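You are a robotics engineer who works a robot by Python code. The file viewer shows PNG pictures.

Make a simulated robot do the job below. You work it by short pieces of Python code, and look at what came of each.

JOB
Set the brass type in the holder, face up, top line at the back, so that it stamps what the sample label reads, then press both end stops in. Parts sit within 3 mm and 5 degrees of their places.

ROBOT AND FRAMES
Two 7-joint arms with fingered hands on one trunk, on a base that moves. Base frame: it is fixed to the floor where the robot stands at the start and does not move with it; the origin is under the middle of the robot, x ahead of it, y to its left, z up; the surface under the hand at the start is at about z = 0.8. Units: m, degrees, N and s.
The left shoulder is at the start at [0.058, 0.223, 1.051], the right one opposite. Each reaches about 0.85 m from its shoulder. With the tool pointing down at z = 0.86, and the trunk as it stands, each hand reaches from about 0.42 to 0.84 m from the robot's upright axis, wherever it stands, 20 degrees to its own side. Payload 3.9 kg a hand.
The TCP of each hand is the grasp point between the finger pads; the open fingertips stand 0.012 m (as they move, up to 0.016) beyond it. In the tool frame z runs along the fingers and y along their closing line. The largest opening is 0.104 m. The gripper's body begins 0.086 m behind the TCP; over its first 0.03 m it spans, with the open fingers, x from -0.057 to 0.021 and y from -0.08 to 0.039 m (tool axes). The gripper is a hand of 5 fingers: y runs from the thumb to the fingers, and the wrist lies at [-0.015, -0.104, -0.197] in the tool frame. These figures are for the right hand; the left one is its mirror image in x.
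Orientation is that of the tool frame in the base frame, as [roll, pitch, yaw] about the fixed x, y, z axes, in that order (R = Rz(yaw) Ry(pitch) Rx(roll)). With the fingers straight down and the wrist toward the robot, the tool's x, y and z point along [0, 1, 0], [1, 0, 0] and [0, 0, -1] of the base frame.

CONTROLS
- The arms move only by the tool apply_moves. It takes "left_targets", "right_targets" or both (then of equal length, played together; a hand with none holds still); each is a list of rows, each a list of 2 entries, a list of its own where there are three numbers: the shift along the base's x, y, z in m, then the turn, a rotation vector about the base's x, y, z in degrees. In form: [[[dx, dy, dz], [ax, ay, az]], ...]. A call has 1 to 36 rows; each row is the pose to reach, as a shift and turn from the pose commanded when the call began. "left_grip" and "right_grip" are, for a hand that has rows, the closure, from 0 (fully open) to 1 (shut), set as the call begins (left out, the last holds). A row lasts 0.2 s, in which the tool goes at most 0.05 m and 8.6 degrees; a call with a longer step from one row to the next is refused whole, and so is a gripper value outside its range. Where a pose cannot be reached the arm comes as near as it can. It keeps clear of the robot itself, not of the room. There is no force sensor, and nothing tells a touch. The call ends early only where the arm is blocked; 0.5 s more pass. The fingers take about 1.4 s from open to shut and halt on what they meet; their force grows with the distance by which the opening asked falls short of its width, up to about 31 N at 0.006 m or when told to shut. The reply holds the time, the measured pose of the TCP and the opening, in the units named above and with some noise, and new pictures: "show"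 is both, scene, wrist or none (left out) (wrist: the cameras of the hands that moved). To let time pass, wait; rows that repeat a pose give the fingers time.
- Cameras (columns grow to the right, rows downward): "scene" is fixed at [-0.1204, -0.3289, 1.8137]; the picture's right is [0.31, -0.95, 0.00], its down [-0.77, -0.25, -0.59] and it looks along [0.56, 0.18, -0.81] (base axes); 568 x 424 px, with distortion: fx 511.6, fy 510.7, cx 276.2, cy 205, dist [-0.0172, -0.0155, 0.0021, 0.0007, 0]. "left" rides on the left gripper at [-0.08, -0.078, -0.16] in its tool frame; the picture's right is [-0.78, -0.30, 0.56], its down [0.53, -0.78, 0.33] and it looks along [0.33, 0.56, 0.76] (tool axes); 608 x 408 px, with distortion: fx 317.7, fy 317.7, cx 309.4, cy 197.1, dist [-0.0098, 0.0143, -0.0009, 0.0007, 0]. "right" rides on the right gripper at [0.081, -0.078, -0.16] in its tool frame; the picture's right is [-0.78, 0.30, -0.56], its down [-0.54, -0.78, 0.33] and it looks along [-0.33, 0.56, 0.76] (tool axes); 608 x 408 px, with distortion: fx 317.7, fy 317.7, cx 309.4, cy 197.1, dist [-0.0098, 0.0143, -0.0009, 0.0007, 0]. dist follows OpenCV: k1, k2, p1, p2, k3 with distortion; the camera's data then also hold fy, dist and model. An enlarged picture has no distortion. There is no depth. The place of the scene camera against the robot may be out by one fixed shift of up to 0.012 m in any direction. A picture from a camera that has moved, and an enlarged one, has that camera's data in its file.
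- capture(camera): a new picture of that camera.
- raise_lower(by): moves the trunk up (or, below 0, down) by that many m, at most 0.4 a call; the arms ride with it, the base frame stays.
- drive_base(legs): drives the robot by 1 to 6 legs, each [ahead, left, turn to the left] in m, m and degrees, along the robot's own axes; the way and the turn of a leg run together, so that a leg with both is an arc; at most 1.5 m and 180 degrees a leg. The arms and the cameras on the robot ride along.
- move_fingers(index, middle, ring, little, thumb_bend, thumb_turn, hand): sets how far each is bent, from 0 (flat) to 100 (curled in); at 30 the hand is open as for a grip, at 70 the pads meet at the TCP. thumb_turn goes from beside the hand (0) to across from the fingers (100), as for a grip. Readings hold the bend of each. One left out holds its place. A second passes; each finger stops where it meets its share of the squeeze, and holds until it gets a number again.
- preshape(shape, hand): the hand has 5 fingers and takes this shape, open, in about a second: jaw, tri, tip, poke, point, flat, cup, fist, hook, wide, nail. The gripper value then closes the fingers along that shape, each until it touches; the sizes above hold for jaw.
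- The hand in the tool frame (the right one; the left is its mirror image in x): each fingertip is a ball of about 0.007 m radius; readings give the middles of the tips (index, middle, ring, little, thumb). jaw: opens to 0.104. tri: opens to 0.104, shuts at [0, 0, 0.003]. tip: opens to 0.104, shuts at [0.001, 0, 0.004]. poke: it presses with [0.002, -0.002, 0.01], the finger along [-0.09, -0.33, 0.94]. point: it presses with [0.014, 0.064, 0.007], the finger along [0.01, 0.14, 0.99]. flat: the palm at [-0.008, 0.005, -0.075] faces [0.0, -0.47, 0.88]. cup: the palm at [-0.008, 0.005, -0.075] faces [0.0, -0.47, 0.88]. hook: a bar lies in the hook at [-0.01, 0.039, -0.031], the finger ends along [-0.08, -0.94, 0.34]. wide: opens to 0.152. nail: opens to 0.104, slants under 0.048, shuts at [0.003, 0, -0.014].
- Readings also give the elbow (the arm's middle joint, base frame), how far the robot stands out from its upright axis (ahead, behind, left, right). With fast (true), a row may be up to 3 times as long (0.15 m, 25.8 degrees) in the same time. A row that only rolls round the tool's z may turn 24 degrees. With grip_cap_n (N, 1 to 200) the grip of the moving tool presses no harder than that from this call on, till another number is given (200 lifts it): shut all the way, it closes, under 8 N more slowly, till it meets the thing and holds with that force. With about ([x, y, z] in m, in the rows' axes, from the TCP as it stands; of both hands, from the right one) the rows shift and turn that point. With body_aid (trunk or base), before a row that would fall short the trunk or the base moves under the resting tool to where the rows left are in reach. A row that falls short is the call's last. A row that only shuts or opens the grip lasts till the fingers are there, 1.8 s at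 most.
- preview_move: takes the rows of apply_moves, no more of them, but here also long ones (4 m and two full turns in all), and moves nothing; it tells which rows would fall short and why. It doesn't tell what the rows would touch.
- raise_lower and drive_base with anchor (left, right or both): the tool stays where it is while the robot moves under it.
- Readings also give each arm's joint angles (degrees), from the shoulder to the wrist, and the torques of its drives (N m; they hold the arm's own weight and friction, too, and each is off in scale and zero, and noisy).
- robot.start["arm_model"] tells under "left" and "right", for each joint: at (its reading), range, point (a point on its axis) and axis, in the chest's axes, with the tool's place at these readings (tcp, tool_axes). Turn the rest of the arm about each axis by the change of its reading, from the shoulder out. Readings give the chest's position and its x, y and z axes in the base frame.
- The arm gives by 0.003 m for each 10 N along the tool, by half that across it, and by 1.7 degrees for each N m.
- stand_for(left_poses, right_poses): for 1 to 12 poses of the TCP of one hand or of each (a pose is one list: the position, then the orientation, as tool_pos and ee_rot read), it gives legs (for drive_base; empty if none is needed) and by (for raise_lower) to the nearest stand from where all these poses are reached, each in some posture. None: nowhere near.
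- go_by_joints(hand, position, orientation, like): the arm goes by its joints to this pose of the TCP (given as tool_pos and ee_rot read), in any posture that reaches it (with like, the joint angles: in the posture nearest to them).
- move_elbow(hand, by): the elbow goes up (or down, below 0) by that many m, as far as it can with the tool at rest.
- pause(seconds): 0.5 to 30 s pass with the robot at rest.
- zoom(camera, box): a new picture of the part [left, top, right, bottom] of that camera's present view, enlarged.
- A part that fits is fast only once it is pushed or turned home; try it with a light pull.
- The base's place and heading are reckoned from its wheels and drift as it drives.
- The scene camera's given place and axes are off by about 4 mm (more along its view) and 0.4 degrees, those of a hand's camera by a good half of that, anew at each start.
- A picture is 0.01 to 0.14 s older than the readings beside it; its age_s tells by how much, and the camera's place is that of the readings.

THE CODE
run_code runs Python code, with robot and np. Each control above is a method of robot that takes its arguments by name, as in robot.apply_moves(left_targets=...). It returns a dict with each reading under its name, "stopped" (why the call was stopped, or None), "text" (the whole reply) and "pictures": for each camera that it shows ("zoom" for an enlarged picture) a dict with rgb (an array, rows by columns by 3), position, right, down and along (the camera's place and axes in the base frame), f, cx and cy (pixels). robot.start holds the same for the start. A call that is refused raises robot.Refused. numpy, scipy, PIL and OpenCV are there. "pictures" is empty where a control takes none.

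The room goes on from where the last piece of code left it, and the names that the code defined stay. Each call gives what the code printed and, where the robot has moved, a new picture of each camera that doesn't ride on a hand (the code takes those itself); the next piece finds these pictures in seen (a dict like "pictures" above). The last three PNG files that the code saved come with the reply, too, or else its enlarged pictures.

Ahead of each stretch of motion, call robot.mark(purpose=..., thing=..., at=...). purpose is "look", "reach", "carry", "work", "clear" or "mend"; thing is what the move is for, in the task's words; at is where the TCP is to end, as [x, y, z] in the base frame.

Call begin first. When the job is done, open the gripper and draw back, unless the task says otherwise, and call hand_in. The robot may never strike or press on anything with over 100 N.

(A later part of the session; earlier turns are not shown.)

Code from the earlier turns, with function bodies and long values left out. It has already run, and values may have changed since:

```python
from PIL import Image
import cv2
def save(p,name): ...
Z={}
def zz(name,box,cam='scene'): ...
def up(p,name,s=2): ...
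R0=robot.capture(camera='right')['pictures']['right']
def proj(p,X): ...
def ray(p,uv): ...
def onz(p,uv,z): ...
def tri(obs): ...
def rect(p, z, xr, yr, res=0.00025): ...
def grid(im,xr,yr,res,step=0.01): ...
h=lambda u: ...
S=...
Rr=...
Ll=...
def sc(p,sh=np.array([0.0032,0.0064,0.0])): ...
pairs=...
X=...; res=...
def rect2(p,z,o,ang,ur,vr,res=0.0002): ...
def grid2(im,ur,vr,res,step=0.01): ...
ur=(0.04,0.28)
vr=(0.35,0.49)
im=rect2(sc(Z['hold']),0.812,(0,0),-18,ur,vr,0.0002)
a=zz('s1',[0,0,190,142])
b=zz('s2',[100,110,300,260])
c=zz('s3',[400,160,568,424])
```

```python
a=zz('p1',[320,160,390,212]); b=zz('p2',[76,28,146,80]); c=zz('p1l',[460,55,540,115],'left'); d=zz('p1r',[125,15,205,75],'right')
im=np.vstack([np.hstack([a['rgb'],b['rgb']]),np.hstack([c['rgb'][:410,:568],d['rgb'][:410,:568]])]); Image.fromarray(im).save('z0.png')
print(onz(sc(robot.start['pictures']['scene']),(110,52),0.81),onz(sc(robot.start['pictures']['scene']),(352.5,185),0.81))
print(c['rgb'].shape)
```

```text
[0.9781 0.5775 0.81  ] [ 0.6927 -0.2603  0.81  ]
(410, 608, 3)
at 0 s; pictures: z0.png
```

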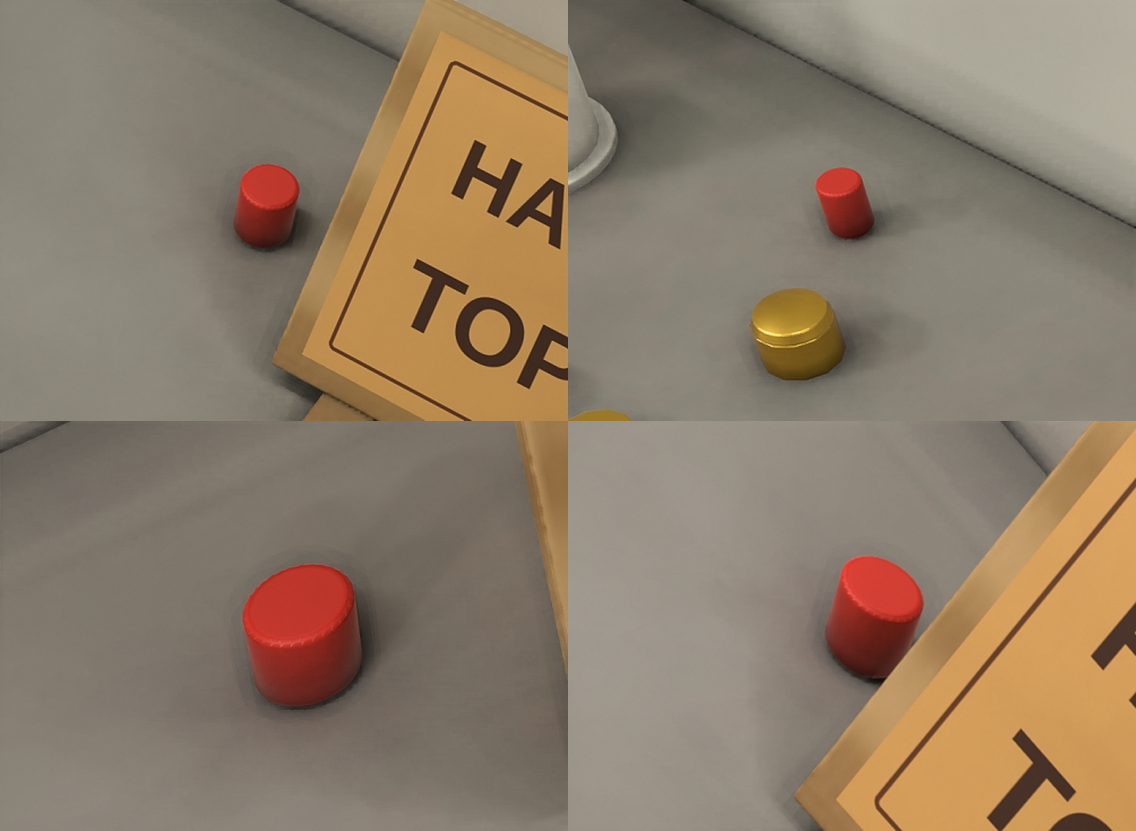

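```python
from scipy.spatial.transform import Rotation as Rot
from scipy.optimize import least_squares
AM=robot.start['arm_model']
def rodr(a,t):
    K=np.array([[0,-a[2],a[1]],[a[2],0,-a[0]],[-a[1],a[0],0]]); return np.eye(3)+np.sin(t)*K+(1-np.cos(t))*K@K
def fk(hand,q,chest,pts=False):
    m=AM[hand]; R=np.eye(3); t=np.zeros(3); P=[];A=[]
    for i in range(7):
        a=np.array(m['axis'][i]);a=a/np.linalg.norm(a); p=np.array(m['point'][i])
        P.append(R@p+t);A.append(R@a)
        Ri=rodr(a,np.radians(q[i]-m['at'][i])); ti=p-Ri@p
        t=R@ti+t; R=R@Ri
    cp,cA=chest; C=np.array(cA).T
    pos=C@(R@np.array(m['tcp'])+t)+cp; Rt=C@R@np.array(m['tool_axes']).T
    if pts: return pos,Rt,np.array(P)@C.T+cp,np.array(A)@C.T
    return pos,Rt
st=robot.start
chest0=(np.array(st['chest position']),np.array(st['chest axes']))
for hd in ('left','right'):
    pos,Rt,P,A=fk(hd,st[hd+'_joint angles'],chest0,True); print(pos,st[hd+'_tool_pos']);print(Rt);print(P); print((P-pos)@Rt, A@Rt)
def Rtool(th):
    return Rot.from_euler('xyz',[180,0,90+th],degrees=True).as_matrix()
print(Rtool(0))
S0=sc(st['pictures']['scene'])
ANG=-17.4
def uv(X):
    a=np.radians(ANG); return np.array([X[0]*np.sin(a)-X[1]*np.cos(a),X[0]*np.cos(a)+X[1]*np.sin(a),X[2]])
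def xy(u,v,z):
    a=np.radians(ANG); return np.array([u*np.sin(a)+v*np.cos(a),-u*np.cos(a)+v*np.sin(a),z])
for n,px,z in [('edge',(250,321),0.8),('edge',(390,419),0.8),('edge',(10,162),0.8),('wall',(180,70),0.8),('wall',(350,160),0.8),('leg',(121,290),0.0)]:
    print(n,uv(onz(S0,px,z)))
for n,s,r in [('labelTL',(372.5,159),(206,7)),('labelTR',(460,202.5),(304.5,125)),('labelBL',(353,205),(155,71)),('cardTL',(519,163),(416,95)),('cardBL',(450,281),(251.5,227))]:
    X,res=tri([(S0,s),(R0,r)]);print(n,X,uv(X),res)
```

```text
[ 0.4966 -0.0423  1.0586] [0.5019, -0.0483, 1.0559]
[[-0.0014  1.      0.0059]
 [ 1.      0.0015 -0.0056]
 [-0.0056  0.0059 -1.    ]]
[[ 0.0575  0.1535  1.0499]
 [ 0.0576  0.2231  1.0498]
 [ 0.1551  0.2305  1.0602]
 [ 0.3826  0.2306  1.0946]
 [ 0.3988  0.1489  1.1477]
 [ 0.3909 -0.0262  1.2551]
 [ 0.4243 -0.0265  1.2114]]
[[ 0.1965 -0.4388  0.0051]
 [ 0.2661 -0.4387  0.0047]
 [ 0.2732 -0.3411 -0.0051]
 [ 0.2729 -0.1134 -0.0382]
 [ 0.1908 -0.097  -0.0907]
 [ 0.0151 -0.1045 -0.1972]
 [ 0.015  -0.0714 -0.1533]] [[-1.     -0.0016  0.0056]
 [-0.0054 -0.0989 -0.9951]
 [-0.073  -0.9925  0.099 ]
 [-0.5181  0.1226  0.8465]
 [ 0.8548  0.0362  0.5177]
 [-0.314  -0.7583  0.5714]
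 [ 0.0001 -0.6019 -0.7986]]
[ 0.3528 -0.4768  1.0949] [0.3597, -0.4835, 1.0906]
[[-0.0017  1.0001  0.0033]
 [ 1.      0.0017 -0.0042]
 [-0.0042  0.0033 -0.9999]]
[[ 0.0575 -0.1535  1.0498]
 [ 0.0575 -0.223   1.0498]
 [ 0.0278 -0.3116  1.0805]
 [-0.0245 -0.5204  1.1619]
 [ 0.062  -0.5232  1.2095]
 [ 0.2477 -0.4912  1.2919]
 [ 0.281  -0.4913  1.248 ]]
[[ 0.3241 -0.2949  0.0427]
 [ 0.2546 -0.295   0.0431]
 [ 0.1658 -0.3248  0.0127]
 [-0.0432 -0.3772 -0.068 ]
 [-0.0464 -0.2906 -0.1154]
 [-0.015  -0.1045 -0.1972]
 [-0.015  -0.0714 -0.1533]] [[-1.     -0.0018  0.0042]
 [ 0.0043 -0.7192  0.6948]
 [-0.9019 -0.303  -0.308 ]
 [ 0.417  -0.424  -0.8039]
 [ 0.1524  0.9048 -0.3979]
 [-0.9877  0.125  -0.0942]
 [-0.      0.6019  0.7986]]
[[ 0.  1.  0.]
 [ 1. -0. -0.]
 [ 0.  0. -1.]]
edge [0.047  0.3064 0.8   ]
edge [0.3799 0.302  0.8   ]
edge [-0.7347  0.2942  0.8   ]
wall [-0.6153  0.8296  0.8   ]
wall [-0.0093  0.8148  0.8   ]
leg [-0.6759  0.3704  0.    ]
labelTL [ 0.7059 -0.2941  0.9071] [0.0696 0.7615 0.9071] [np.float64(0.001033283324530346), np.float64(0.0010332833245301663)]
labelTR [ 0.6354 -0.502   0.9119] [0.289  0.7565 0.9119] [np.float64(0.0005069052443642236), np.float64(0.0005069052443643371)]
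labelBL [ 0.646  -0.2745  0.7929] [0.0688 0.6985 0.7929] [np.float64(0.0005020409285387003), np.float64(0.0005020409285388565)]
cardTL [ 0.6385 -0.5708  1.0656] [0.3537 0.78   1.0656] [np.float64(0.0009822447278952727), np.float64(0.0009822447278953744)]
cardBL [ 0.4787 -0.5172  0.8388] [0.3504 0.6114 0.8388] [np.float64(0.0008314802633137337), np.float64(0.0008314802633138259)]
at 0 s; pictures: none, as the robot has not moved
```

```python
import time
def ik_all(hand,pos,Rt,chest,nsw=72):
    # analytic-ish: sweep with numeric solver from several seeds
    m=AM[hand]; lo=np.array(m['range'])[:,0]; hi=np.array(m['range'])[:,1]
    out=[]
    rng=np.random.default_rng(0)
    for s in range(nsw):
        q=lo+(hi-lo)*rng.uniform(0.1,0.9,7)
        q,ok=ik(hand,pos,Rt,chest,q)
        if ok: out.append(q)
    return out
def ik(hand,pos,Rt,chest,q0,it=40,center=0.0):
    m=AM[hand]; lo=np.array(m['range'])[:,0]+2; hi=np.array(m['range'])[:,1]-2
    q=np.clip(np.array(q0,float),lo,hi)
    for k in range(it):
        p,R,P,A=fk(hand,q,chest,True)
        e=np.r_[pos-p,0.3*Rot.from_matrix(Rt@R.T).as_rotvec()]
        if np.linalg.norm(e)<3e-4: return q,True
        J=np.vstack([np.cross(A,p-P).T,0.3*A.T])
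        w=np.ones(7)
        for _ in range(3):
            Jw=J*w; dq=w*(Jw.T@np.linalg.solve(Jw@Jw.T+1e-4*np.eye(6),e))
            bad=((q<=lo+1e-6)&(dq<0))|((q>=hi-1e-6)&(dq>0))
            if not bad.any(): break
            w[bad]=0
        dq=np.degrees(dq); mx=np.abs(dq).max()
        if mx>25: dq*=25/mx
        q=np.clip(q+dq,lo,hi)
    return q,False
def chest_at(dx,dy,dz,yaw=0):
    Rz=Rot.from_euler('z',yaw,degrees=True).as_matrix()
    return (Rz@chest0[0]+np.array([dx,dy,dz]),(Rz@chest0[1].T).T)
def sweep(hand,pos,chest,th0=ANG):
    sols=ik_all(hand,pos,Rtool(th0),chest,8)
    best=None
    for q0 in sols:
        r=[]
        for sg in (-1,1):
            q=q0;th=0
            while abs(th)<260:
                q2,ok=ik(hand,pos,Rtool(th0+th+sg*10),chest,q,15)
                if not ok or np.abs(q2-q).max()>40: break
                q=q2;th+=sg*10
            r.append(th)
        if best is None or r[1]-r[0]>best[1]-best[0]: best=r
    return best
t=time.time()
for back,dz in [(0,0),(0,0.1),(0,0.2),(0.1,0),(0.1,0.1),(0.1,0.2)]:
    ch=chest_at(-back,0,dz)
    print(back,dz,[sweep('right',xy(u,v,0.825),ch) for u,v in [(0.12,0.375),(0.24,0.415),(0.175,0.60),(0.27,0.52),(0.05,0.5),(0.03,0.74)]],time.time()-t)
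```

```text
0 0 [None, None, [-260, 30], [-260, 110], [-260, 60], [-70, 80]] 4.261507511138916
0 0.1 [None, None, [-190, 200], [-260, 30], [-260, 60], [-60, 80]] 8.965594053268433
0 0.2 [None, [-10, 80], [-260, 40], [-260, 40], [-260, 70], [-50, 60]] 12.767729997634888
0.1 0 [[-260, 60], [-260, 100], [-120, 110], [-190, 140], [-260, 50], None] 17.42648720741272
0.1 0.1 [[-260, 60], [-260, 110], [-110, 100], [-190, 130], [-260, 50], None] 21.922754049301147
0.1 0.2 [[-260, 0], [-10, 110], [-90, 30], [-160, 130], [-120, 50], None] 26.125224113464355
at 0 s; pictures: none, as the robot has not moved
```

```python
def pose(u,v,z,th):
    p=xy(u,v,z); yaw=(90+ANG+th+180)%360-180
    return [float(p[0]),float(p[1]),float(p[2]),180.0,0.0,float(yaw)]
ps=[pose(.12,.375,.828,0),pose(.245,.375,.828,0),pose(.12,.375,.87,0),pose(.2,.375,.828,180),pose(.15,.415,.828,180),pose(.075,.596,.82,-13),pose(.11,.595,.82,90),pose(.305,.595,.82,0),pose(.055,.543,.82,60),pose(.09,.512,.82,-48)]
print(robot.stand_for(right_poses=ps)['text'])
print(robot.stand_for(right_poses=ps+[pose(.033,.74,.82,0)])['text'])
print(robot.stand_for(left_poses=[pose(-.852,.752,.82,0)])['text'])
for back,dz in [(0.05,0),(0.07,0),(0.05,0.06),(0.07,0.06)]:
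    ch=chest_at(-back,0,dz)
    print(back,dz,[sweep('right',xy(u,v,0.825),ch) for u,v in [(0.12,0.375),(0.24,0.375),(0.075,0.60),(0.3,0.6),(0.03,0.74)]])
```

```text
legs: [[0.075, -0.075, 0.0]]
by: 0.2
legs: [[0.075, 0.225, 0.0]]
by: -0.1
legs: [[0.3, 0.225, 0.0], [0.0, 0.0, -15.0]]
by: 0.0
0.05 0 [None, None, [-80, 140], [-160, 130], [-40, 50]]
0.07 0 [None, None, [-110, 130], [-150, 110], [-30, 40]]
0.05 0.06 [None, None, [-130, 140], [-160, 130], [-40, 50]]
0.07 0.06 [[-260, 60], None, [-110, 120], [-140, 110], [-20, 40]]
at 0 s; pictures: scene
```

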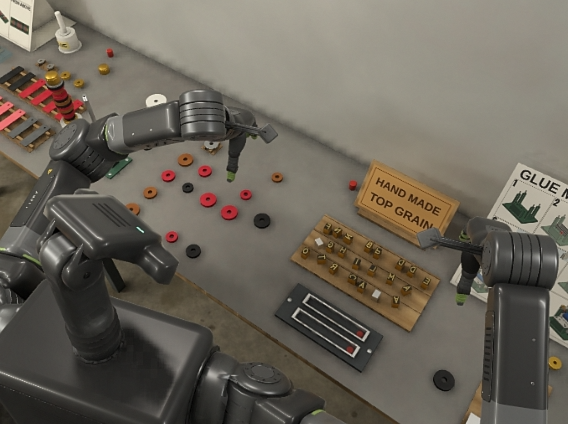

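```python
def ikc(hand,pos,Rt,chest,q0,n=3):
    m=AM[hand]; lo=np.array(m['range'])[:,0]; hi=np.array(m['range'])[:,1]
    q,ok=ik(hand,pos,Rt,chest,q0,20)
    for _ in range(n):
        p,R,P,A=fk(hand,q,chest,True); J=np.vstack([np.cross(A,p-P).T,A.T]); nv=np.linalg.svd(J)[2][-1]
        def cost(qq):
            return np.sum(1/np.maximum(qq-lo,1)**2+1/np.maximum(hi-qq,1)**2)
        c=[cost(q+s*nv) for s in (-5,0,5)]; i=int(np.argmin(c))
        if i==1: break
        q2,ok2=ik(hand,pos,Rt,chest,q+(i-1)*5*nv,10)
        if ok2 or not ok: q,ok=q2,ok2
    return q,ok
def margin(hand,q):
    m=AM[hand]; r=np.array(m['range']); return np.minimum(q-r[:,0],r[:,1]-q)
def follow(hand,q,chest,a,b):
    a=np.array(a);b=np.array(b); n=int(max(np.linalg.norm(b[:3]-a[:3])/0.05,abs(b[3]-a[3])/15,1))+1; mm=1e9
    for s in np.linspace(0,1,n+1)[1:]:
        c=a+(b-a)*s; q,ok=ikc(hand,xy(*c[:3]),Rtool(ANG+c[3]),chest,q,2)
        mm=min(mm,margin(hand,q).min() if ok else -1)
    return q,mm
home=(0.2,0.5,0.86,0)
tests=[(.12,.375,.828,0),(.245,.375,.828,0),(.2,.375,.828,-180),(.15,.415,.828,-180),(.075,.596,.82,-13),(.11,.595,.82,-90),(.305,.595,.82,0),(.055,.543,.82,60),(.09,.512,.82,-48),(.033,.74,.82,0)]
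def evalstand(ch):
    q=np.array(st['right_joint angles'])
    q,ok=ikc('right',xy(*home[:3]),Rtool(ANG),ch,q,20)
    return [int(follow('right',q,ch,home,t)[1]) for t in tests],q
t=time.time()
for dx,dy,dz,yw in [(-.1,0,0,0),(-.12,0,0,0),(-.1,0,.1,0),(-.05,0,.2,0),(-.05,0,.15,0),(-.08,.05,.1,0),(-.05,.1,.1,0),(0,.1,.2,0),(-.05,.1,0,0),(0,.2,0,0),(-.1,-.1,.1,0),(-.1,-.15,.1,-17),(-.05,-.1,.15,-17),(0,.2,.1,-17)]:
    r,q=evalstand(chest_at(dx,dy,dz,yw)); print((dx,dy,dz,yw),r,q.round(),round(time.time()-t))
```

```text
(-0.1, 0, 0, 0) [5, 2, -1, -1, -1, -1, 25, 8, -1, -1] [-36. 120.  35. 116.  64. -56.  79.] 1
(-0.12, 0, 0, 0) [9, 6, -1, -1, -1, -1, 21, 6, -1, -1] [-38. 122.  37. 111.  66. -54.  77.] 3
(-0.1, 0, 0.1, 0) [11, 8, -1, -1, 37, 17, 38, 34, 16, -1] [ 68.  68. -70. 113.  42. -70.  69.] 4
(-0.05, 0, 0.2, 0) [14, 13, -1, -1, 35, 14, 37, 33, 13, 14] [ 37.  66. -53. 115.  25. -64.  72.] 5
(-0.05, 0, 0.15, 0) [7, 6, -1, -1, 30, 11, 32, 27, 10, 33] [ 46.  70. -57. 120.  32. -68.  73.] 6
(-0.08, 0.05, 0.1, 0) [7, 10, -1, -1, 35, 13, 39, 33, 13, -1] [ 53.  74. -54. 114.  44. -66.  61.] 7
(-0.05, 0.1, 0.1, 0) [5, 12, -1, -1, 33, 9, 39, 32, 11, 35] [ 36.  84. -40. 114.  48. -56.  58.] 8
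(0, 0.1, 0.2, 0) [11, 19, -1, -1, 33, 13, 40, 33, 18, 36] [ 20.  84. -44. 114.  28. -44.  75.] 9
(-0.05, 0.1, 0, 0) [-1, 7, -1, -1, 30, 4, 36, 29, 4, 34] [ 50.  87. -37. 117.  62. -68.  50.] 10
(0, 0.2, 0, 0) [2, 19, -1, -1, 34, 4, 45, 35, 10, 39] [ 60. 104. -57. 110.  77. -49.  34.] 12
(-0.1, -0.1, 0.1, 0) [-1, 4, -1, -1, -1, -1, 10, -1, -1, -1] [-55. 139.  38. 116.  48. -56. 110.] 13
(-0.1, -0.15, 0.1, -17) [-1, -1, -1, -1, -1, -1, -1, -1, -1, -1] [-64. 145.  57. 114.  50. -52.  97.] 16
(-0.05, -0.1, 0.15, -17) [-1, -1, -1, -1, -1, -1, -1, -1, -1, -1] [-64. 145.  47. 116.  41. -50. 106.] 18
(0, 0.2, 0.1, -17) [16, 29, -1, -1, 49, 21, 49, 49, 24, -1] [ 57.  67. -51.  97.  57. -57.  31.] 19
at 0 s; pictures: none, as the robot has not moved
```

```python
tests=[(.12,.375,.828,0),(.245,.375,.828,0),(.23,.415,.87,0),(.2,.375,.828,180),(.15,.415,.828,180),(.075,.596,.82,-13),(.11,.595,.82,90),(.305,.595,.82,0),(.055,.543,.82,60),(.09,.512,.82,-48),(.033,.74,.82,0)]
def evalstand(ch):
    q=np.array([45,70,-55,115,32,-66,70.])
    q,ok=ikc('right',xy(*home[:3]),Rtool(ANG),ch,q,20)
    return [int(follow('right',q,ch,home,t)[1]) for t in tests],q
for dx,dy,dz,yw in [(-.1,0,0,0),(-.1,0,.1,0),(-.05,0,.2,0),(-.08,0,.2,0),(-.08,.05,.15,0),(-.05,.1,.15,0),(0,.1,.2,0),(-.04,.08,.2,0),(0,.2,0,0),(0,.2,.1,0),(0,.15,.15,0),(0,.1,.15,-17),(0,.0,.2,-17),(-.03,.05,.15,-17)]:
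    r,q=evalstand(chest_at(dx,dy,dz,yw)); print((dx,dy,dz,yw),r,q.round())
```

```text
(-0.1, 0, 0, 0) [5, 2, 10, 13, 14, 34, 32, 35, 31, 16, -1] [ 92.  70. -80. 116.  56. -77.  65.]
(-0.1, 0, 0.1, 0) [11, 8, 12, 20, 20, 37, 35, 38, 34, 15, -1] [ 66.  67. -67. 113.  41. -71.  68.]
(-0.05, 0, 0.2, 0) [14, 13, 13, 29, 29, 35, 34, 37, 33, 13, 14] [ 38.  66. -54. 115.  25. -64.  73.]
(-0.08, 0, 0.2, 0) [19, 17, 18, 29, 27, 41, 34, 43, 39, 17, -1] [ 44.  63. -57. 109.  27. -64.  70.]
(-0.08, 0.05, 0.15, 0) [13, 15, 17, 20, 22, 39, 35, 43, 37, 16, -1] [ 44.  71. -50. 110.  37. -61.  63.]
(-0.05, 0.1, 0.15, 0) [10, 17, 18, 15, 17, 37, 38, 43, 36, 17, 24] [ 32.  80. -43. 111.  41. -52.  61.]
(0, 0.1, 0.2, 0) [11, 19, 17, 23, 22, 33, 35, 40, 33, 18, 36] [ 21.  84. -46. 114.  27. -44.  76.]
(-0.04, 0.08, 0.2, 0) [15, 20, 19, 23, 23, 38, 39, 44, 37, 18, 19] [ 25.  74. -42. 110.  31. -51.  66.]
(0, 0.2, 0, 0) [2, 19, 23, -1, 3, 34, 22, 45, 35, 9, 39] [ 59. 105. -56. 110.  77. -49.  34.]
(0, 0.2, 0.1, 0) [8, 24, 25, 12, 11, 37, 29, 48, 38, 21, 41] [ 43. 100. -59. 108.  62. -33.  47.]
(0, 0.15, 0.15, 0) [7, 20, 19, 19, 16, 34, 37, 42, 34, 20, 37] [ 34.  94. -55. 112.  41. -36.  67.]
(0, 0.1, 0.15, -17) [12, 18, 20, 24, 23, 40, 31, 46, 39, 18, -1] [ 55.  61. -60. 108.  40. -60.  51.]
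(0, 0.0, 0.2, -17) [17, 15, 15, 30, 28, 38, 37, 40, 36, 15, -1] [ 53.  50. -69. 112.  24. -68.  66.]
(-0.03, 0.05, 0.15, -17) [15, 17, 19, 24, 22, 42, 24, 46, 40, 18, -1] [ 62.  53. -68. 107.  36. -65.  58.]
at 0 s; pictures: none, as the robot has not moved
```

```python
robot.mark(purpose='reach',thing='brass type',at=[float(v) for v in xy(0.303,0.596,0.86)])
r=robot.raise_lower(by=0.17,anchor='right'); print(r['text'])
last=r
```

```text
time_s: 3.2
left_tool_pos: [0.5024, -0.0491, 1.2256]
left_ee_rot: [179.9, -0.3, 90.0]
left_width: 0.1037
left_shape: jaw
left_bend: [30.0, 30.0, 30.0, 30.0, 30.0, 97.0]
left_fingertips: [[-0.0057, 0.0578, 0.0033], [0.0105, 0.0598, 0.0039], [0.0291, 0.0602, 0.0003], [0.0433, 0.0575, -0.0189], [0.0004, -0.0589, 0.0015]]
left_joint angles: [89.4, -0.4, -50.2, 84.7, 42.1, -116.3, 59.0]
left_joint torques: [17.52, 0.37, 4.62, 3.49, -0.62, 0.23, -0.08]
left_elbow: [0.3429, 0.2035, 1.2328]
right_tool_pos: [0.3579, -0.4845, 1.0894]
right_ee_rot: [-179.9, -0.2, 90.0]
right_width: 0.1037
right_shape: jaw
right_bend: [30.0, 30.0, 30.0, 30.0, 30.0, 97.0]
right_fingertips: [[0.0064, 0.0575, 0.0032], [-0.0111, 0.0593, 0.0036], [-0.0285, 0.0593, 0.0002], [-0.0429, 0.0571, -0.0186], [0.0003, -0.0589, 0.0015]]
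right_joint angles: [48.0, 110.2, -46.1, 117.3, 93.8, -50.6, 15.7]
right_joint torques: [4.14, 8.95, 6.75, -1.33, -0.12, 0.89, -0.17]
right_elbow: [-0.0512, -0.5366, 1.3086]
trunk travel left (down, up): [-0.345, 0.046]
robot x, y, heading: [0.0003, 0.0032, -0.1]
stands out: [0.578, 0.338, 0.28, 0.61]
chest position: [-0.0205, -0.0079, 1.2286]
chest axes: [[0.9999, -0.0001, -0.0148], [0.0002, 1.0, 0.0066], [0.0148, -0.0066, 0.9999]]
at 3 s; pictures: scene
```

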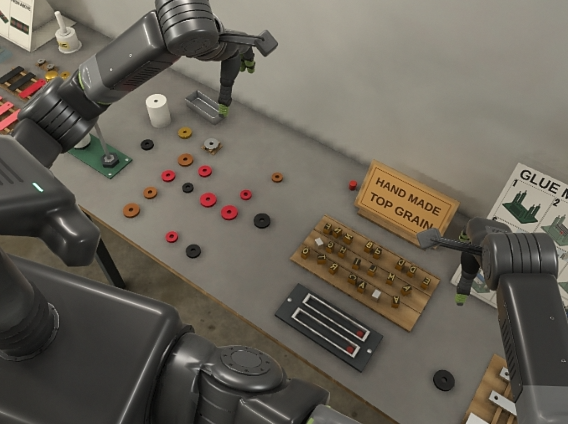

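```python
chest1=(np.array(r['chest position']),np.array(r['chest axes']))
q=np.array(r['right_joint angles'])
q,ok=ikc('right',xy(*home[:3]),Rtool(ANG),chest1,q,0);print(q,ok)
print([int(follow('right',q,chest1,home,t)[1]) for t in tests]); print(evalstand(chest1))
def curR(rd,hand='right'): return Rot.from_euler('xyz',rd[hand+'_ee_rot'],degrees=True).as_matrix()
def prev(pts,hand='right'):
    p0=np.array(last[hand+'_tool_pos']);Rc=curR(last,hand);rows=[]
    for (u,v,z,th) in pts:
        rv=Rot.from_matrix(Rtool(ANG+th)@Rc.T).as_rotvec(degrees=True)
        rows.append([list(map(float,xy(u,v,z)-p0)),list(map(float,rv))])
    return robot.preview_move(**{hand+'_targets':rows})
a=prev([(.3,.596,.86,0),(.3,.596,.82,0),(.3,.596,.86,0),(.12,.415,.86,0),(.12,.375,.828,0),(.245,.375,.828,0),(.245,.375,.87,0),(.05,.5,.82,0),(.033,.74,.82,0)]);print(a['text'])
a=prev([(.18,.6,.86,0),(.18,.5,.86,90),(.2,.4,.86,150),(.2,.375,.86,180),(.2,.375,.828,180),(.15,.415,.828,180)]);print(a['text'])
```

```text
[ 33.6109  68.9549 -57.6997 118.2268  27.2067 -65.7643  74.7085] True
[10, 9, 9, 25, 26, 31, 30, 33, 29, 11, 31]
([10, 9, 9, 25, 26, 31, 30, 33, 29, 11, 31], array([ 32.9317,  68.7961, -56.8668, 118.2244,  27.1681, -65.908 ,  74.4033]))
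every row is in reach
right fingertips at the last pose, as now bent (base frame): [[0.753, -0.263, 0.819], [0.749, -0.279, 0.818], [0.744, -0.296, 0.822], [0.737, -0.309, 0.841], [0.639, -0.234, 0.82]]
every row is in reach
right fingertips at the last pose, as now bent (base frame): [[0.294, -0.254, 0.827], [0.298, -0.237, 0.826], [0.303, -0.221, 0.83], [0.309, -0.208, 0.849], [0.407, -0.283, 0.828]]
at 3 s; pictures: scene
```

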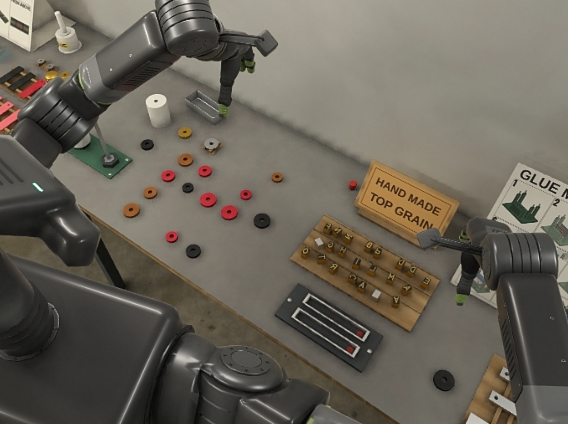

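```python
r=robot.preshape(shape='tip',hand='right'); last=r
def show(r,hand='right'):
    print('t',r['time_s'],'stopped',r['stopped'],'uvz',uv(r[hand+'_tool_pos']),'rot',r[hand+'_ee_rot'],'w',r[hand+'_width'],'bend',r[hand+'_bend'],'\n tips',r[hand+'_fingertips'],'\n q',r[hand+'_joint angles'])
show(r)
p=robot.capture(camera='right')['pictures']['right']; up(p,'z0.png')
```

```text
t 4.1 stopped None uvz [0.3554 0.4863 1.0899] rot [-179.9, -0.2, 90.0] w 0.1036 bend [30.0, 92.0, 93.0, 92.0, 30.0, 97.0] 
 tips [[0.0016, 0.0586, 0.0041], [-0.0095, -0.0033, -0.0456], [-0.0249, -0.0078, -0.0521], [-0.0366, -0.0097, -0.0561], [0.0003, -0.0589, 0.0015]] 
 q [48.1, 110.3, -46.1, 117.3, 93.8, -50.6, 15.7]
at 4 s; pictures: scene, z0.png
```

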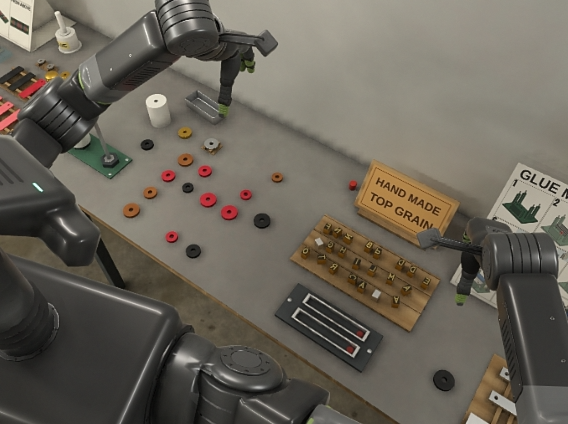

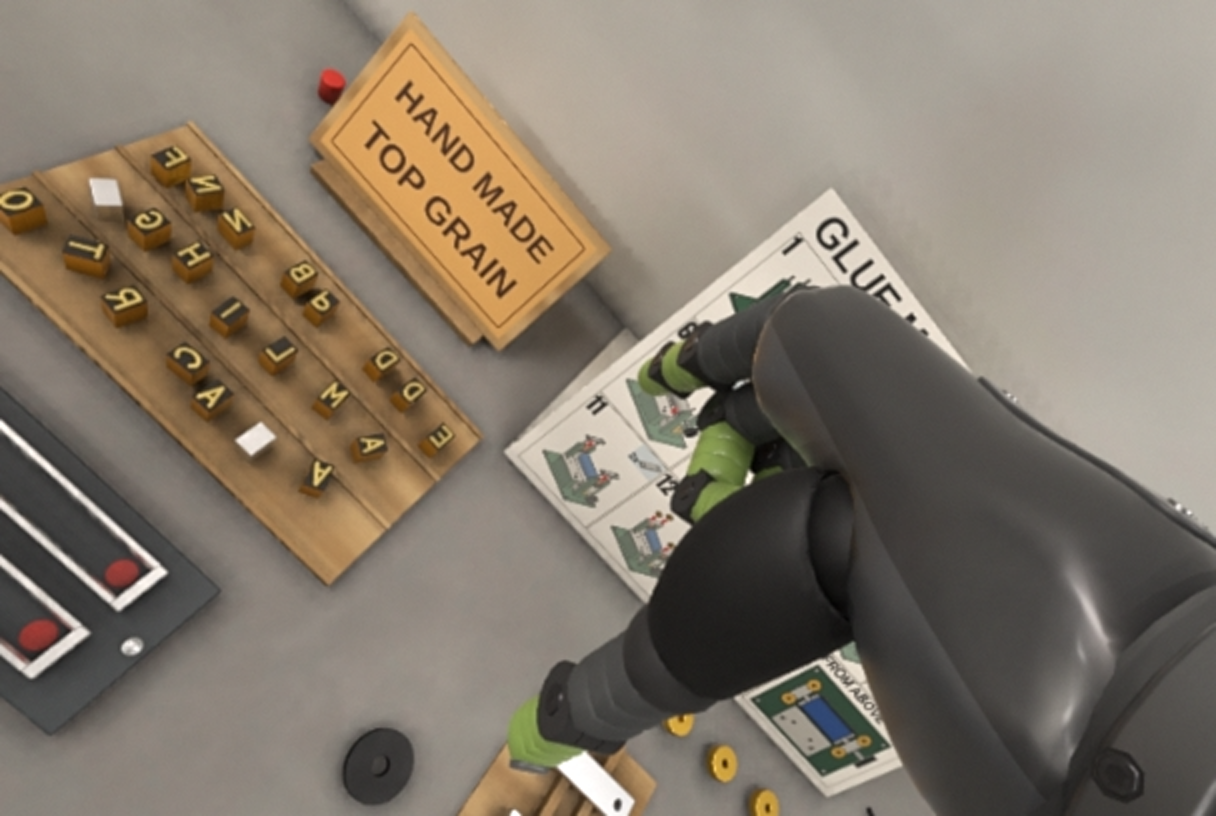

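```python
from scipy.ndimage import map_coordinates, gaussian_filter
DIM=np.array([0.013,0.018,0.020])
def Rz(a): return Rot.from_euler('z',a,degrees=True).as_matrix()
RT=np.array([xy(1,0,0),xy(0,1,0),[0,0,1]]).T   # table->base
def box_edges(par,dim=None):
    # par: u,v,ztop,yaw,tilt_about_u,tilt_about_v ; returns corners base frame
    dim=DIM if dim is None else dim
    R=RT@Rot.from_rotvec([par[4],par[5],0],degrees=True).as_matrix()@Rz(par[3])
    c=xy(*par[:3]); s=[(-1,-1),(1,-1),(1,1),(-1,1)]
    C=[c+R@np.array([a*dim[0]/2,b*dim[1]/2,-k*dim[2]]) for k in (0,1) for a,b in s]
    N=[R@np.array(n) for n in ((0,-1,0),(1,0,0),(0,1,0),(-1,0,0))]
    return np.array(C),N
def vis_edges(p,par,dim=None):
    C,N=box_edges(par,dim); vis=[(p['position']-C[i])@N[i]/np.linalg.norm(p['position']-C[i])>0.06 for i in range(4)]
    E=[(i,(i+1)%4,'top') for i in range(4)]
    E+=[(i+4,(i+1)%4+4,'bot') for i in range(4) if vis[i]]
    E+=[(i,i+4,'side') for i in range(4) if vis[i]!=vis[i-1]]
    return E
def feats(p):
    if 'F' not in p:
        im=p['rgb'].astype(np.float32); im=cv2.GaussianBlur(im,(0,0),0.8)
        sat=(im[...,0]-im[...,2])/(im[...,0]+im[...,2]+10)
        green=(im[...,1]>im[...,0]*1.04)&(im[...,1]>im[...,2]*1.3)
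        p['F']=dict(L=np.log(im.mean(-1)+15),sat=sat,green=cv2.dilate(green.astype(np.uint8),np.ones((5,5),np.uint8)))
    return p['F']
def edge_obs(p,par,rad,white=False,dim=None,kinds=('top','bot','side'),ns=14,skip=None):
    F=feats(p); C,N=box_edges(par,dim); obs=[]; cen=proj(p,C[:4].mean(0)); cen2=proj(p,C.mean(0))
    ppm=p['f']/((C[0]-p['position'])@p['along']); R=max(rad*ppm,2.5); ts=np.arange(-R,R+.01,0.33)
    H,W=F['L'].shape
    for i,j,k in vis_edges(p,par,dim):
        if k not in kinds: continue
        a,b=proj(p,C[i]),proj(p,C[j]); d=(b-a)/np.linalg.norm(b-a); n=np.array([-d[1],d[0]])
        if n@((a+b)/2-(cen if k=='top' else cen2))<0: n=-n
        for s in np.linspace(0.1,0.9,ns):
            X=C[i]+(C[j]-C[i])*s
            if skip is not None and skip(X): continue
            c=proj(p,X); pts=c+ts[:,None]*n
            if pts.min()<1 or pts[:,0].max()>W-2 or pts[:,1].max()>H-2: continue
            g=lambda im:map_coordinates(im,[pts[:,1],pts[:,0]],order=1)
            if g(F['green'].astype(np.float32)).max()>0.5: continue
            if white:
                sc_=-np.gradient(g(F['L'])) if k=='top' else np.abs(np.gradient(g(F['L'])))+2*np.abs(np.gradient(g(F['sat'])))
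            elif k=='top': sc_=np.gradient(g(F['L']))+1.5*np.gradient(g(F['sat']))
            else: sc_=-np.gradient(g(F['sat']))
            sc_=gaussian_filter(sc_,1.0); w=sc_*np.exp(-0.5*(ts/(R*0.8))**2); m=int(np.argmax(w))
            if sc_[m]<0.003 or m in (0,len(ts)-1): continue
            obs.append((i,j,s,c+ts[m]*n,n,ppm))
    return obs
def fit_box(ps,par0,free=(0,1,3),white=False,rads=(0.002,0.0012,0.0007,0.0005),dim=None,freedim=False,prior=None,**kw):
    par=np.array(list(par0)+[0]*(6-len(par0)),float); dim=(DIM if dim is None else dim).copy(); free=list(free); par00=par.copy()
    scl=np.array([1e-3,1e-3,1e-3,3,3,3])
    for rad in rads:
        O=[(p,edge_obs(p,par,rad,white,dim,**kw)) for p in ps]
        def un(x):
            pp=par.copy(); pp[free]+=x[:len(free)]*scl[free]; return pp,(dim+x[len(free):]*1e-3 if freedim else dim)
        def f(x):
            pp,dd=un(x); C,_=box_edges(pp,dd); out=[]
            for p,ob in O:
                if not ob: continue
                I=np.array([o[0] for o in ob]);J=np.array([o[1] for o in ob]);s=np.array([o[2] for o in ob])[:,None]
                c=proj(p,C[I]*(1-s)+C[J]*s); out.append(((c-np.array([o[3] for o in ob]))*np.array([o[4] for o in ob])).sum(1)/ob[0][5]*1e3)
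            out.append(x*0.01)
            if prior is not None: out.append((pp-par00)/scl*np.array(prior))
            return np.concatenate(out)
        s=least_squares(f,np.zeros(len(free)+(3 if freedim else 0)),loss='cauchy',f_scale=max(rad*250,0.12))
        par,dim=un(s.x)
    res=np.abs(s.fun); info=(int((res<0.2).sum()),len(res))
    return (par,dim,info) if freedim else (par,info)
def draw(p,pars,s=2,im=None,col=(0,255,255),dim=None):
    if im is None: im=cv2.resize(p['rgb'],None,fx=s,fy=s,interpolation=cv2.INTER_CUBIC)
    for par in pars:
        par=list(par)+[0]*(6-len(par)); C,_=box_edges(par,dim)
        for i,j,k in vis_edges(p,par,dim):
            a=((proj(p,C[i])+.5)*s-.5)*16;b=((proj(p,C[j])+.5)*s-.5)*16
            cv2.line(im,tuple(a.astype(int)),tuple(b.astype(int)),col,1,cv2.LINE_AA,4)
    return im
def cv18(px,py):
    u=0.02+px*0.0002; v=0.66-py*0.0002; a=np.radians(-18)
    return uv([u*np.sin(a)+v*np.cos(a),-u*np.cos(a)+v*np.sin(a),0.8228])
init={'F':(168,346,3),'N1':(292,325,-13),'N2':(438,329,89),'B':(686,286,2),'P':(808,298,184),'D1':(1086,276,2),'D2':(1228,280,0),'E':(1417,318,0),
'S1':(201,579,61),'G':(331,543,3),'H':(479,518,2),'I':(683,554,7),'L':(868,526,1),'M':(1081,499,9),'A2':(1286,519,-30),
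'O':(147,774,2),'T':(338,733,-50),'R':(511,755,-4),'C':(747,743,93),'A1':(877,768,3),'S2':(1052,770,0),'A3':(1256,710,206)}
def zoom_at(cam,p,X,half):
    c=proj(p,X); H,W=p['rgb'].shape[:2]; hw=half; hh=half*H/W
    l=int(np.clip(c[0]-hw,0,W-2*hw)); t=int(np.clip(c[1]-hh,0,H-2*hh))
    return robot.zoom(camera=cam,box=[l,t,int(l+2*hw),int(t+2*hh)])['pictures']['zoom']
Sraw=robot.capture(camera='scene')['pictures']['scene']
SZ=[sc(zoom_at('scene',sc(Sraw),xy(u,0.55,0.82),48)) for u in (0.09,0.18,0.27)]
PS={}
for k,(a,b,y) in init.items():
    c=cv18(a,b); pz=SZ[int(np.argmin([abs(c[0]-u) for u in (0.09,0.18,0.27)]))]
    par,info=fit_box([pz],[c[0],c[1],0.8228,y-0.6],white=k[0]=='S'); PS[k]=par; print(k,par[:4],info)
for i in range(3): Image.fromarray(draw(SZ[i],PS.values())).save(f'z{i}.png')
```

```text
F [0.0601 0.59   0.8228 4.9451] (91, 115)
N1 [  0.0843   0.5941   0.8228 -13.5901] (97, 115)
N2 [ 0.1138  0.5931  0.8228 87.8707] (100, 115)
B [0.1634 0.6012 0.8228 1.1034] (94, 115)
P [  0.1877   0.5985   0.8228 184.5182] (101, 115)
D1 [ 0.2433  0.6024  0.8228 -2.1247] (95, 110)
D2 [0.272  0.6012 0.8228 0.6604] (88, 100)
E [ 0.3098  0.5931  0.8228 -0.0117] (101, 101)
S1 [ 0.0659  0.5434  0.8228 61.2437] (79, 115)
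G [0.092  0.5505 0.8228 3.1349] (85, 115)
H [0.1218 0.5555 0.8228 2.1595] (99, 114)
I [0.1627 0.5476 0.8228 8.1795] (91, 115)
L [0.1995 0.5529 0.8228 0.4389] (114, 115)
M [0.2426 0.5578 0.8228 9.6546] (100, 101)
A2 [  0.2832   0.5535   0.8228 -29.2354] (113, 115)
O [0.0548 0.5046 0.8228 1.3788] (98, 115)
T [  0.0928   0.5124   0.8228 -50.3988] (98, 114)
R [ 0.1277  0.5077  0.8228 -6.0914] (98, 115)
C [ 0.1749  0.5096  0.8228 97.1547] (88, 113)
A1 [0.2008 0.5046 0.8228 2.8579] (100, 115)
S2 [0.2358 0.5037 0.8228 0.6606] (93, 114)
A3 [  0.2767   0.5153   0.8228 207.4339] (101, 115)
at 4 s; pictures: z0.png, z1.png, z2.png
```

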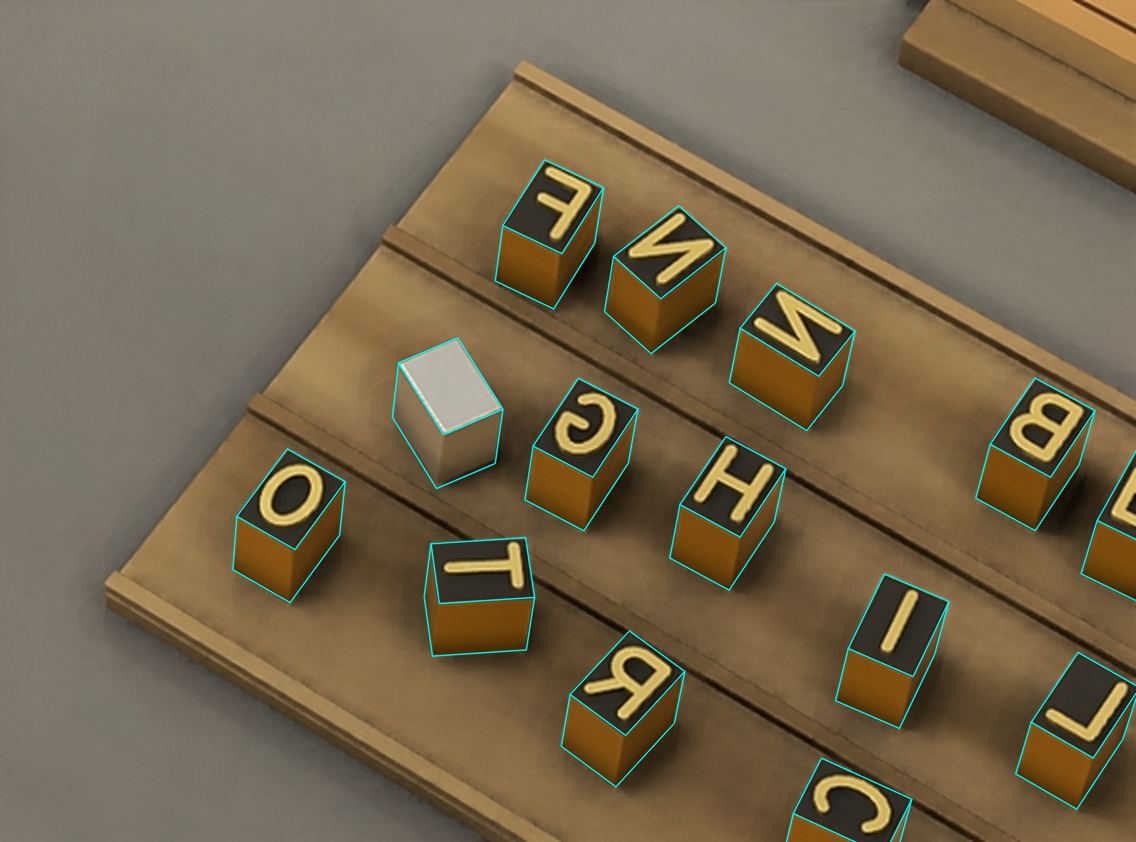

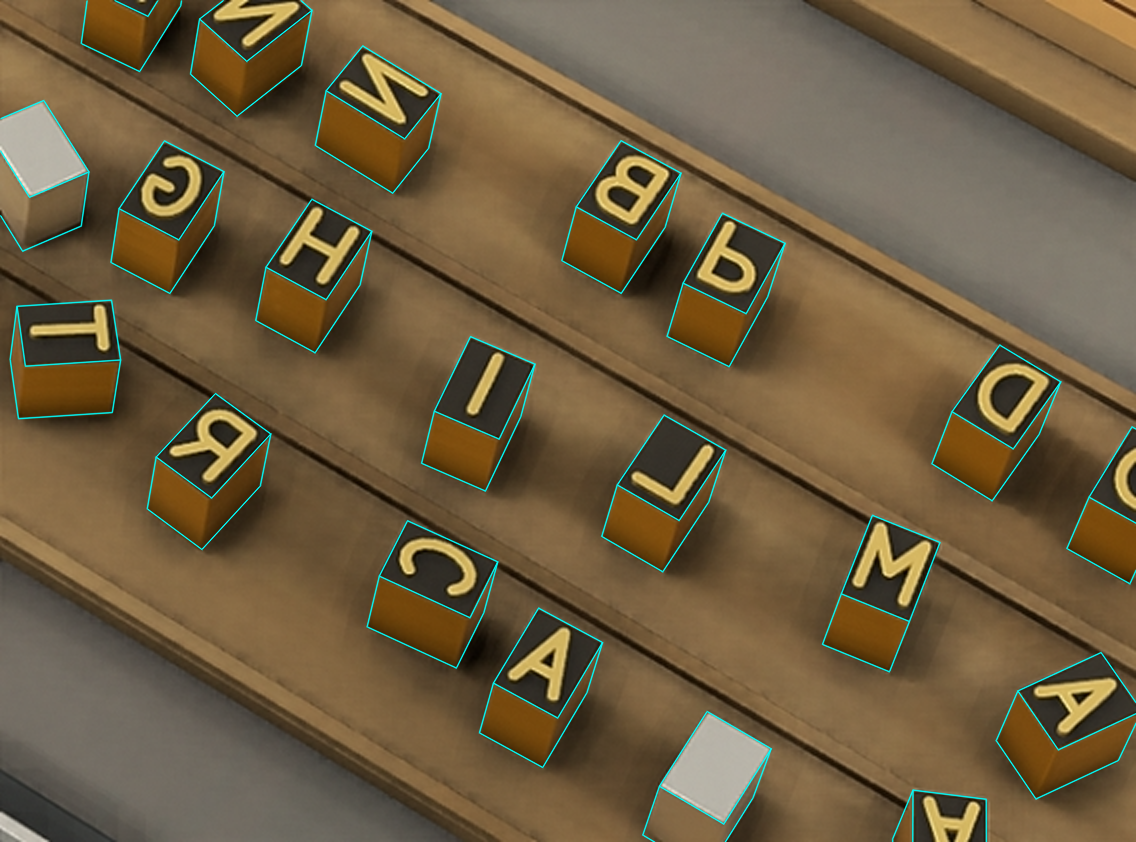

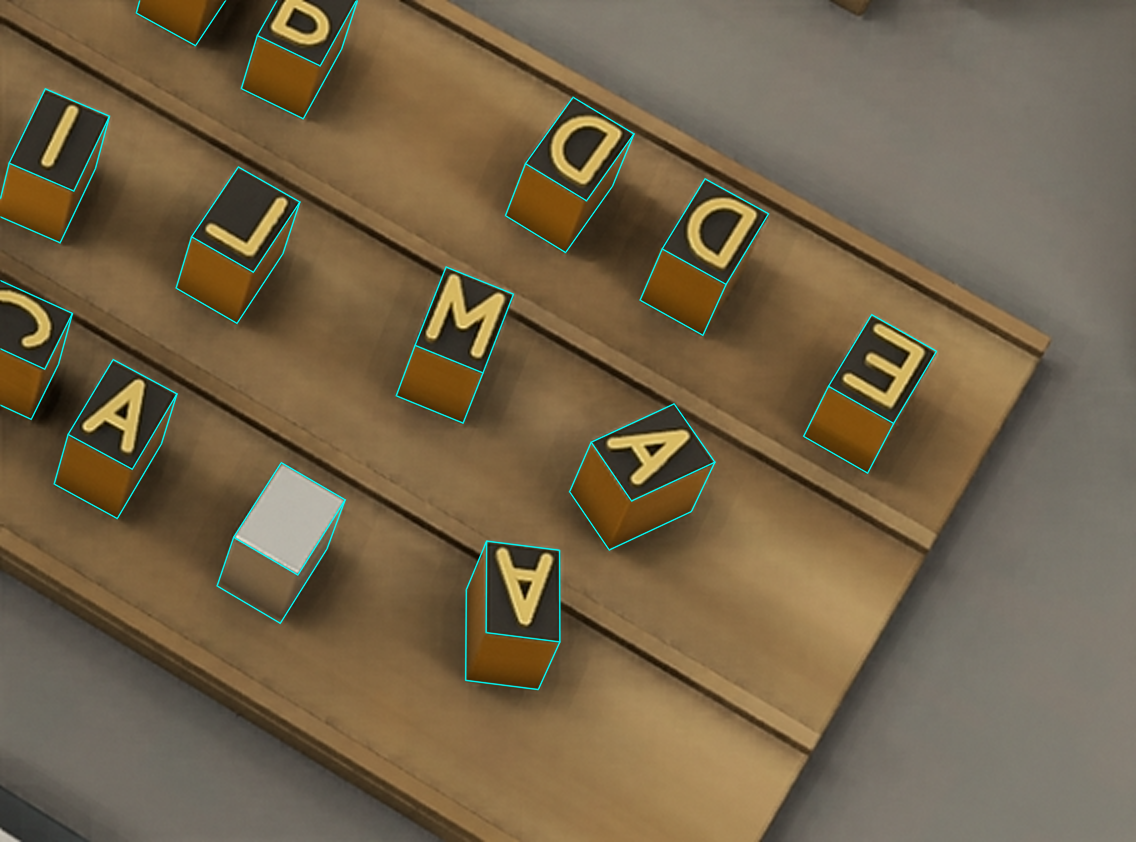

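```python
Rraw=robot.capture(camera='right')['pictures']['right']
a=sc(zoom_at('scene',sc(Sraw),xy(.35,.62,.83),48)); b=zoom_at('right',Rraw,xy(.35,.62,.83),50)
Image.fromarray(np.hstack([a['rgb'][:410],b['rgb'][:410]])).save('z0.png'); Z['ca']=a;Z['cb']=b
RZ=[zoom_at('right',Rraw,xy(u,0.55,0.82),60) for u in (0.09,0.18,0.27)]
for k in PS:
    c=PS[k]; pz=RZ[int(np.argmin([abs(c[0]-u) for u in (0.09,0.18,0.27)]))]
    par,info=fit_box([pz],c,white=k[0]=='S'); print(k,(par-c)[:4]*[1e3,1e3,1e3,1],info)
HZ=[sc(zoom_at('scene',sc(Sraw),xy(u,0.40,0.82),48)) for u in (0.15,0.23)]
ur=(0.10,0.28);vr=(0.355,0.445)
ims=[grid2(rect2(q,0.8198,(0,0),ANG,ur,vr,0.000125),ur,vr,0.000125,0.005) for q in HZ]
Image.fromarray(np.hstack([ims[0][:,:720],ims[1][:,720:]])).save('z1.png')
```

```text
F [-0.0055 -0.6787  0.     -1.0252] (100, 114)
N1 [ 0.0849 -0.773   0.     -0.1023] (102, 115)
N2 [ 0.3122 -0.8936  0.     -0.7269] (106, 112)
B [ 0.5523 -0.9803  0.      0.1855] (95, 115)
P [ 0.6586 -1.0959  0.      0.4913] (105, 114)
D1 [ 0.8807 -1.1605  0.      0.3946] (106, 106)
D2 [ 1.0344 -1.3147  0.     -0.0945] (101, 101)
E [ 1.1162 -1.5366  0.     -0.1394] (101, 101)
S1 [ 0.3649 -0.4272  0.      1.0965] (94, 101)
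G [ 0.2005 -1.0255  0.     -0.0111] (101, 115)
H [ 0.3545 -1.0948  0.      0.6912] (113, 115)
I [ 0.5067 -1.1787  0.      0.4624] (114, 115)
L [ 0.6787 -1.3208  0.     -0.0181] (114, 115)
M [ 0.857  -1.3002  0.      0.2092] (95, 101)
A2 [ 0.9891 -1.5417  0.     -0.5363] (115, 115)
O [-0.251  -1.1587  0.     -2.6611] (47, 47)
T [ 0.0936 -1.048   0.     -1.1864] (103, 115)
R [ 0.3415 -1.4091  0.     -1.1991] (29, 29)
C [ 0.4788 -1.4445  0.     -1.1754] (103, 115)
A1 [ 0.5859 -1.4926  0.      0.8047] (73, 81)
S2 [ 0.8365 -0.9731  0.      0.2252] (89, 108)
A3 [ 0.9581 -1.6398  0.     -0.0751] (106, 113)
at 4 s; pictures: z0.png, z1.png
```

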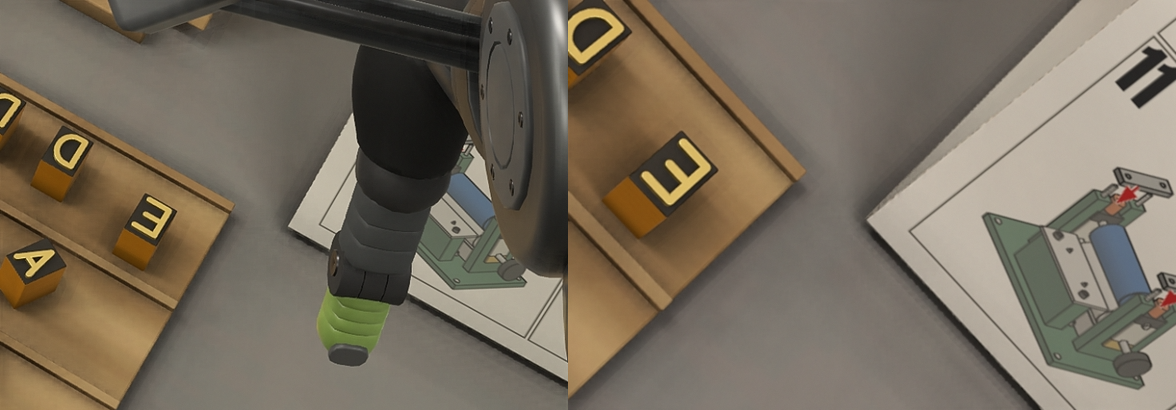

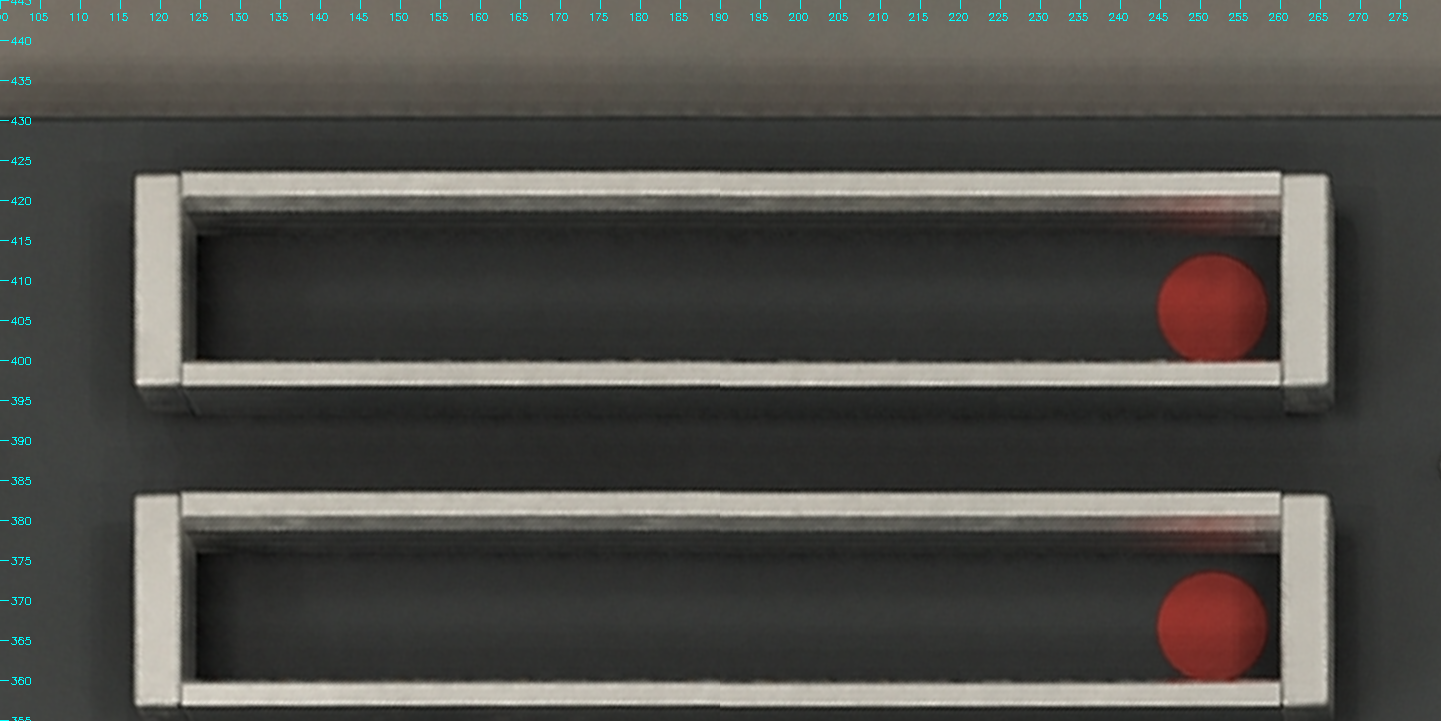

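```python
X,res=tri([(Z['ca'],(289,226)),(Z['cb'],(298,218))]);print('card corner',uv(X),res)
def readings(hand='right',n=4):
    rs=[robot.capture(camera=hand) for _ in range(n)]
    return rs
def meas(rs,hand='right'):
    P=np.mean([r[hand+'_tool_pos'] for r in rs],0)
    R=Rot.from_euler('xyz',[r[hand+'_ee_rot'] for r in rs],degrees=True).mean().as_matrix()
    return P,R
r=robot.capture(camera='right'); print(r.keys()); print(r['text'])
```

```text
card corner [0.3522 0.6264 0.8121] [np.float64(0.00029735854214774066), np.float64(0.0002973585421477925)]
dict_keys(['stopped', 'text', 'taken', 'pictures'])
taken
at 4 s; pictures: none, as the robot has not moved
```

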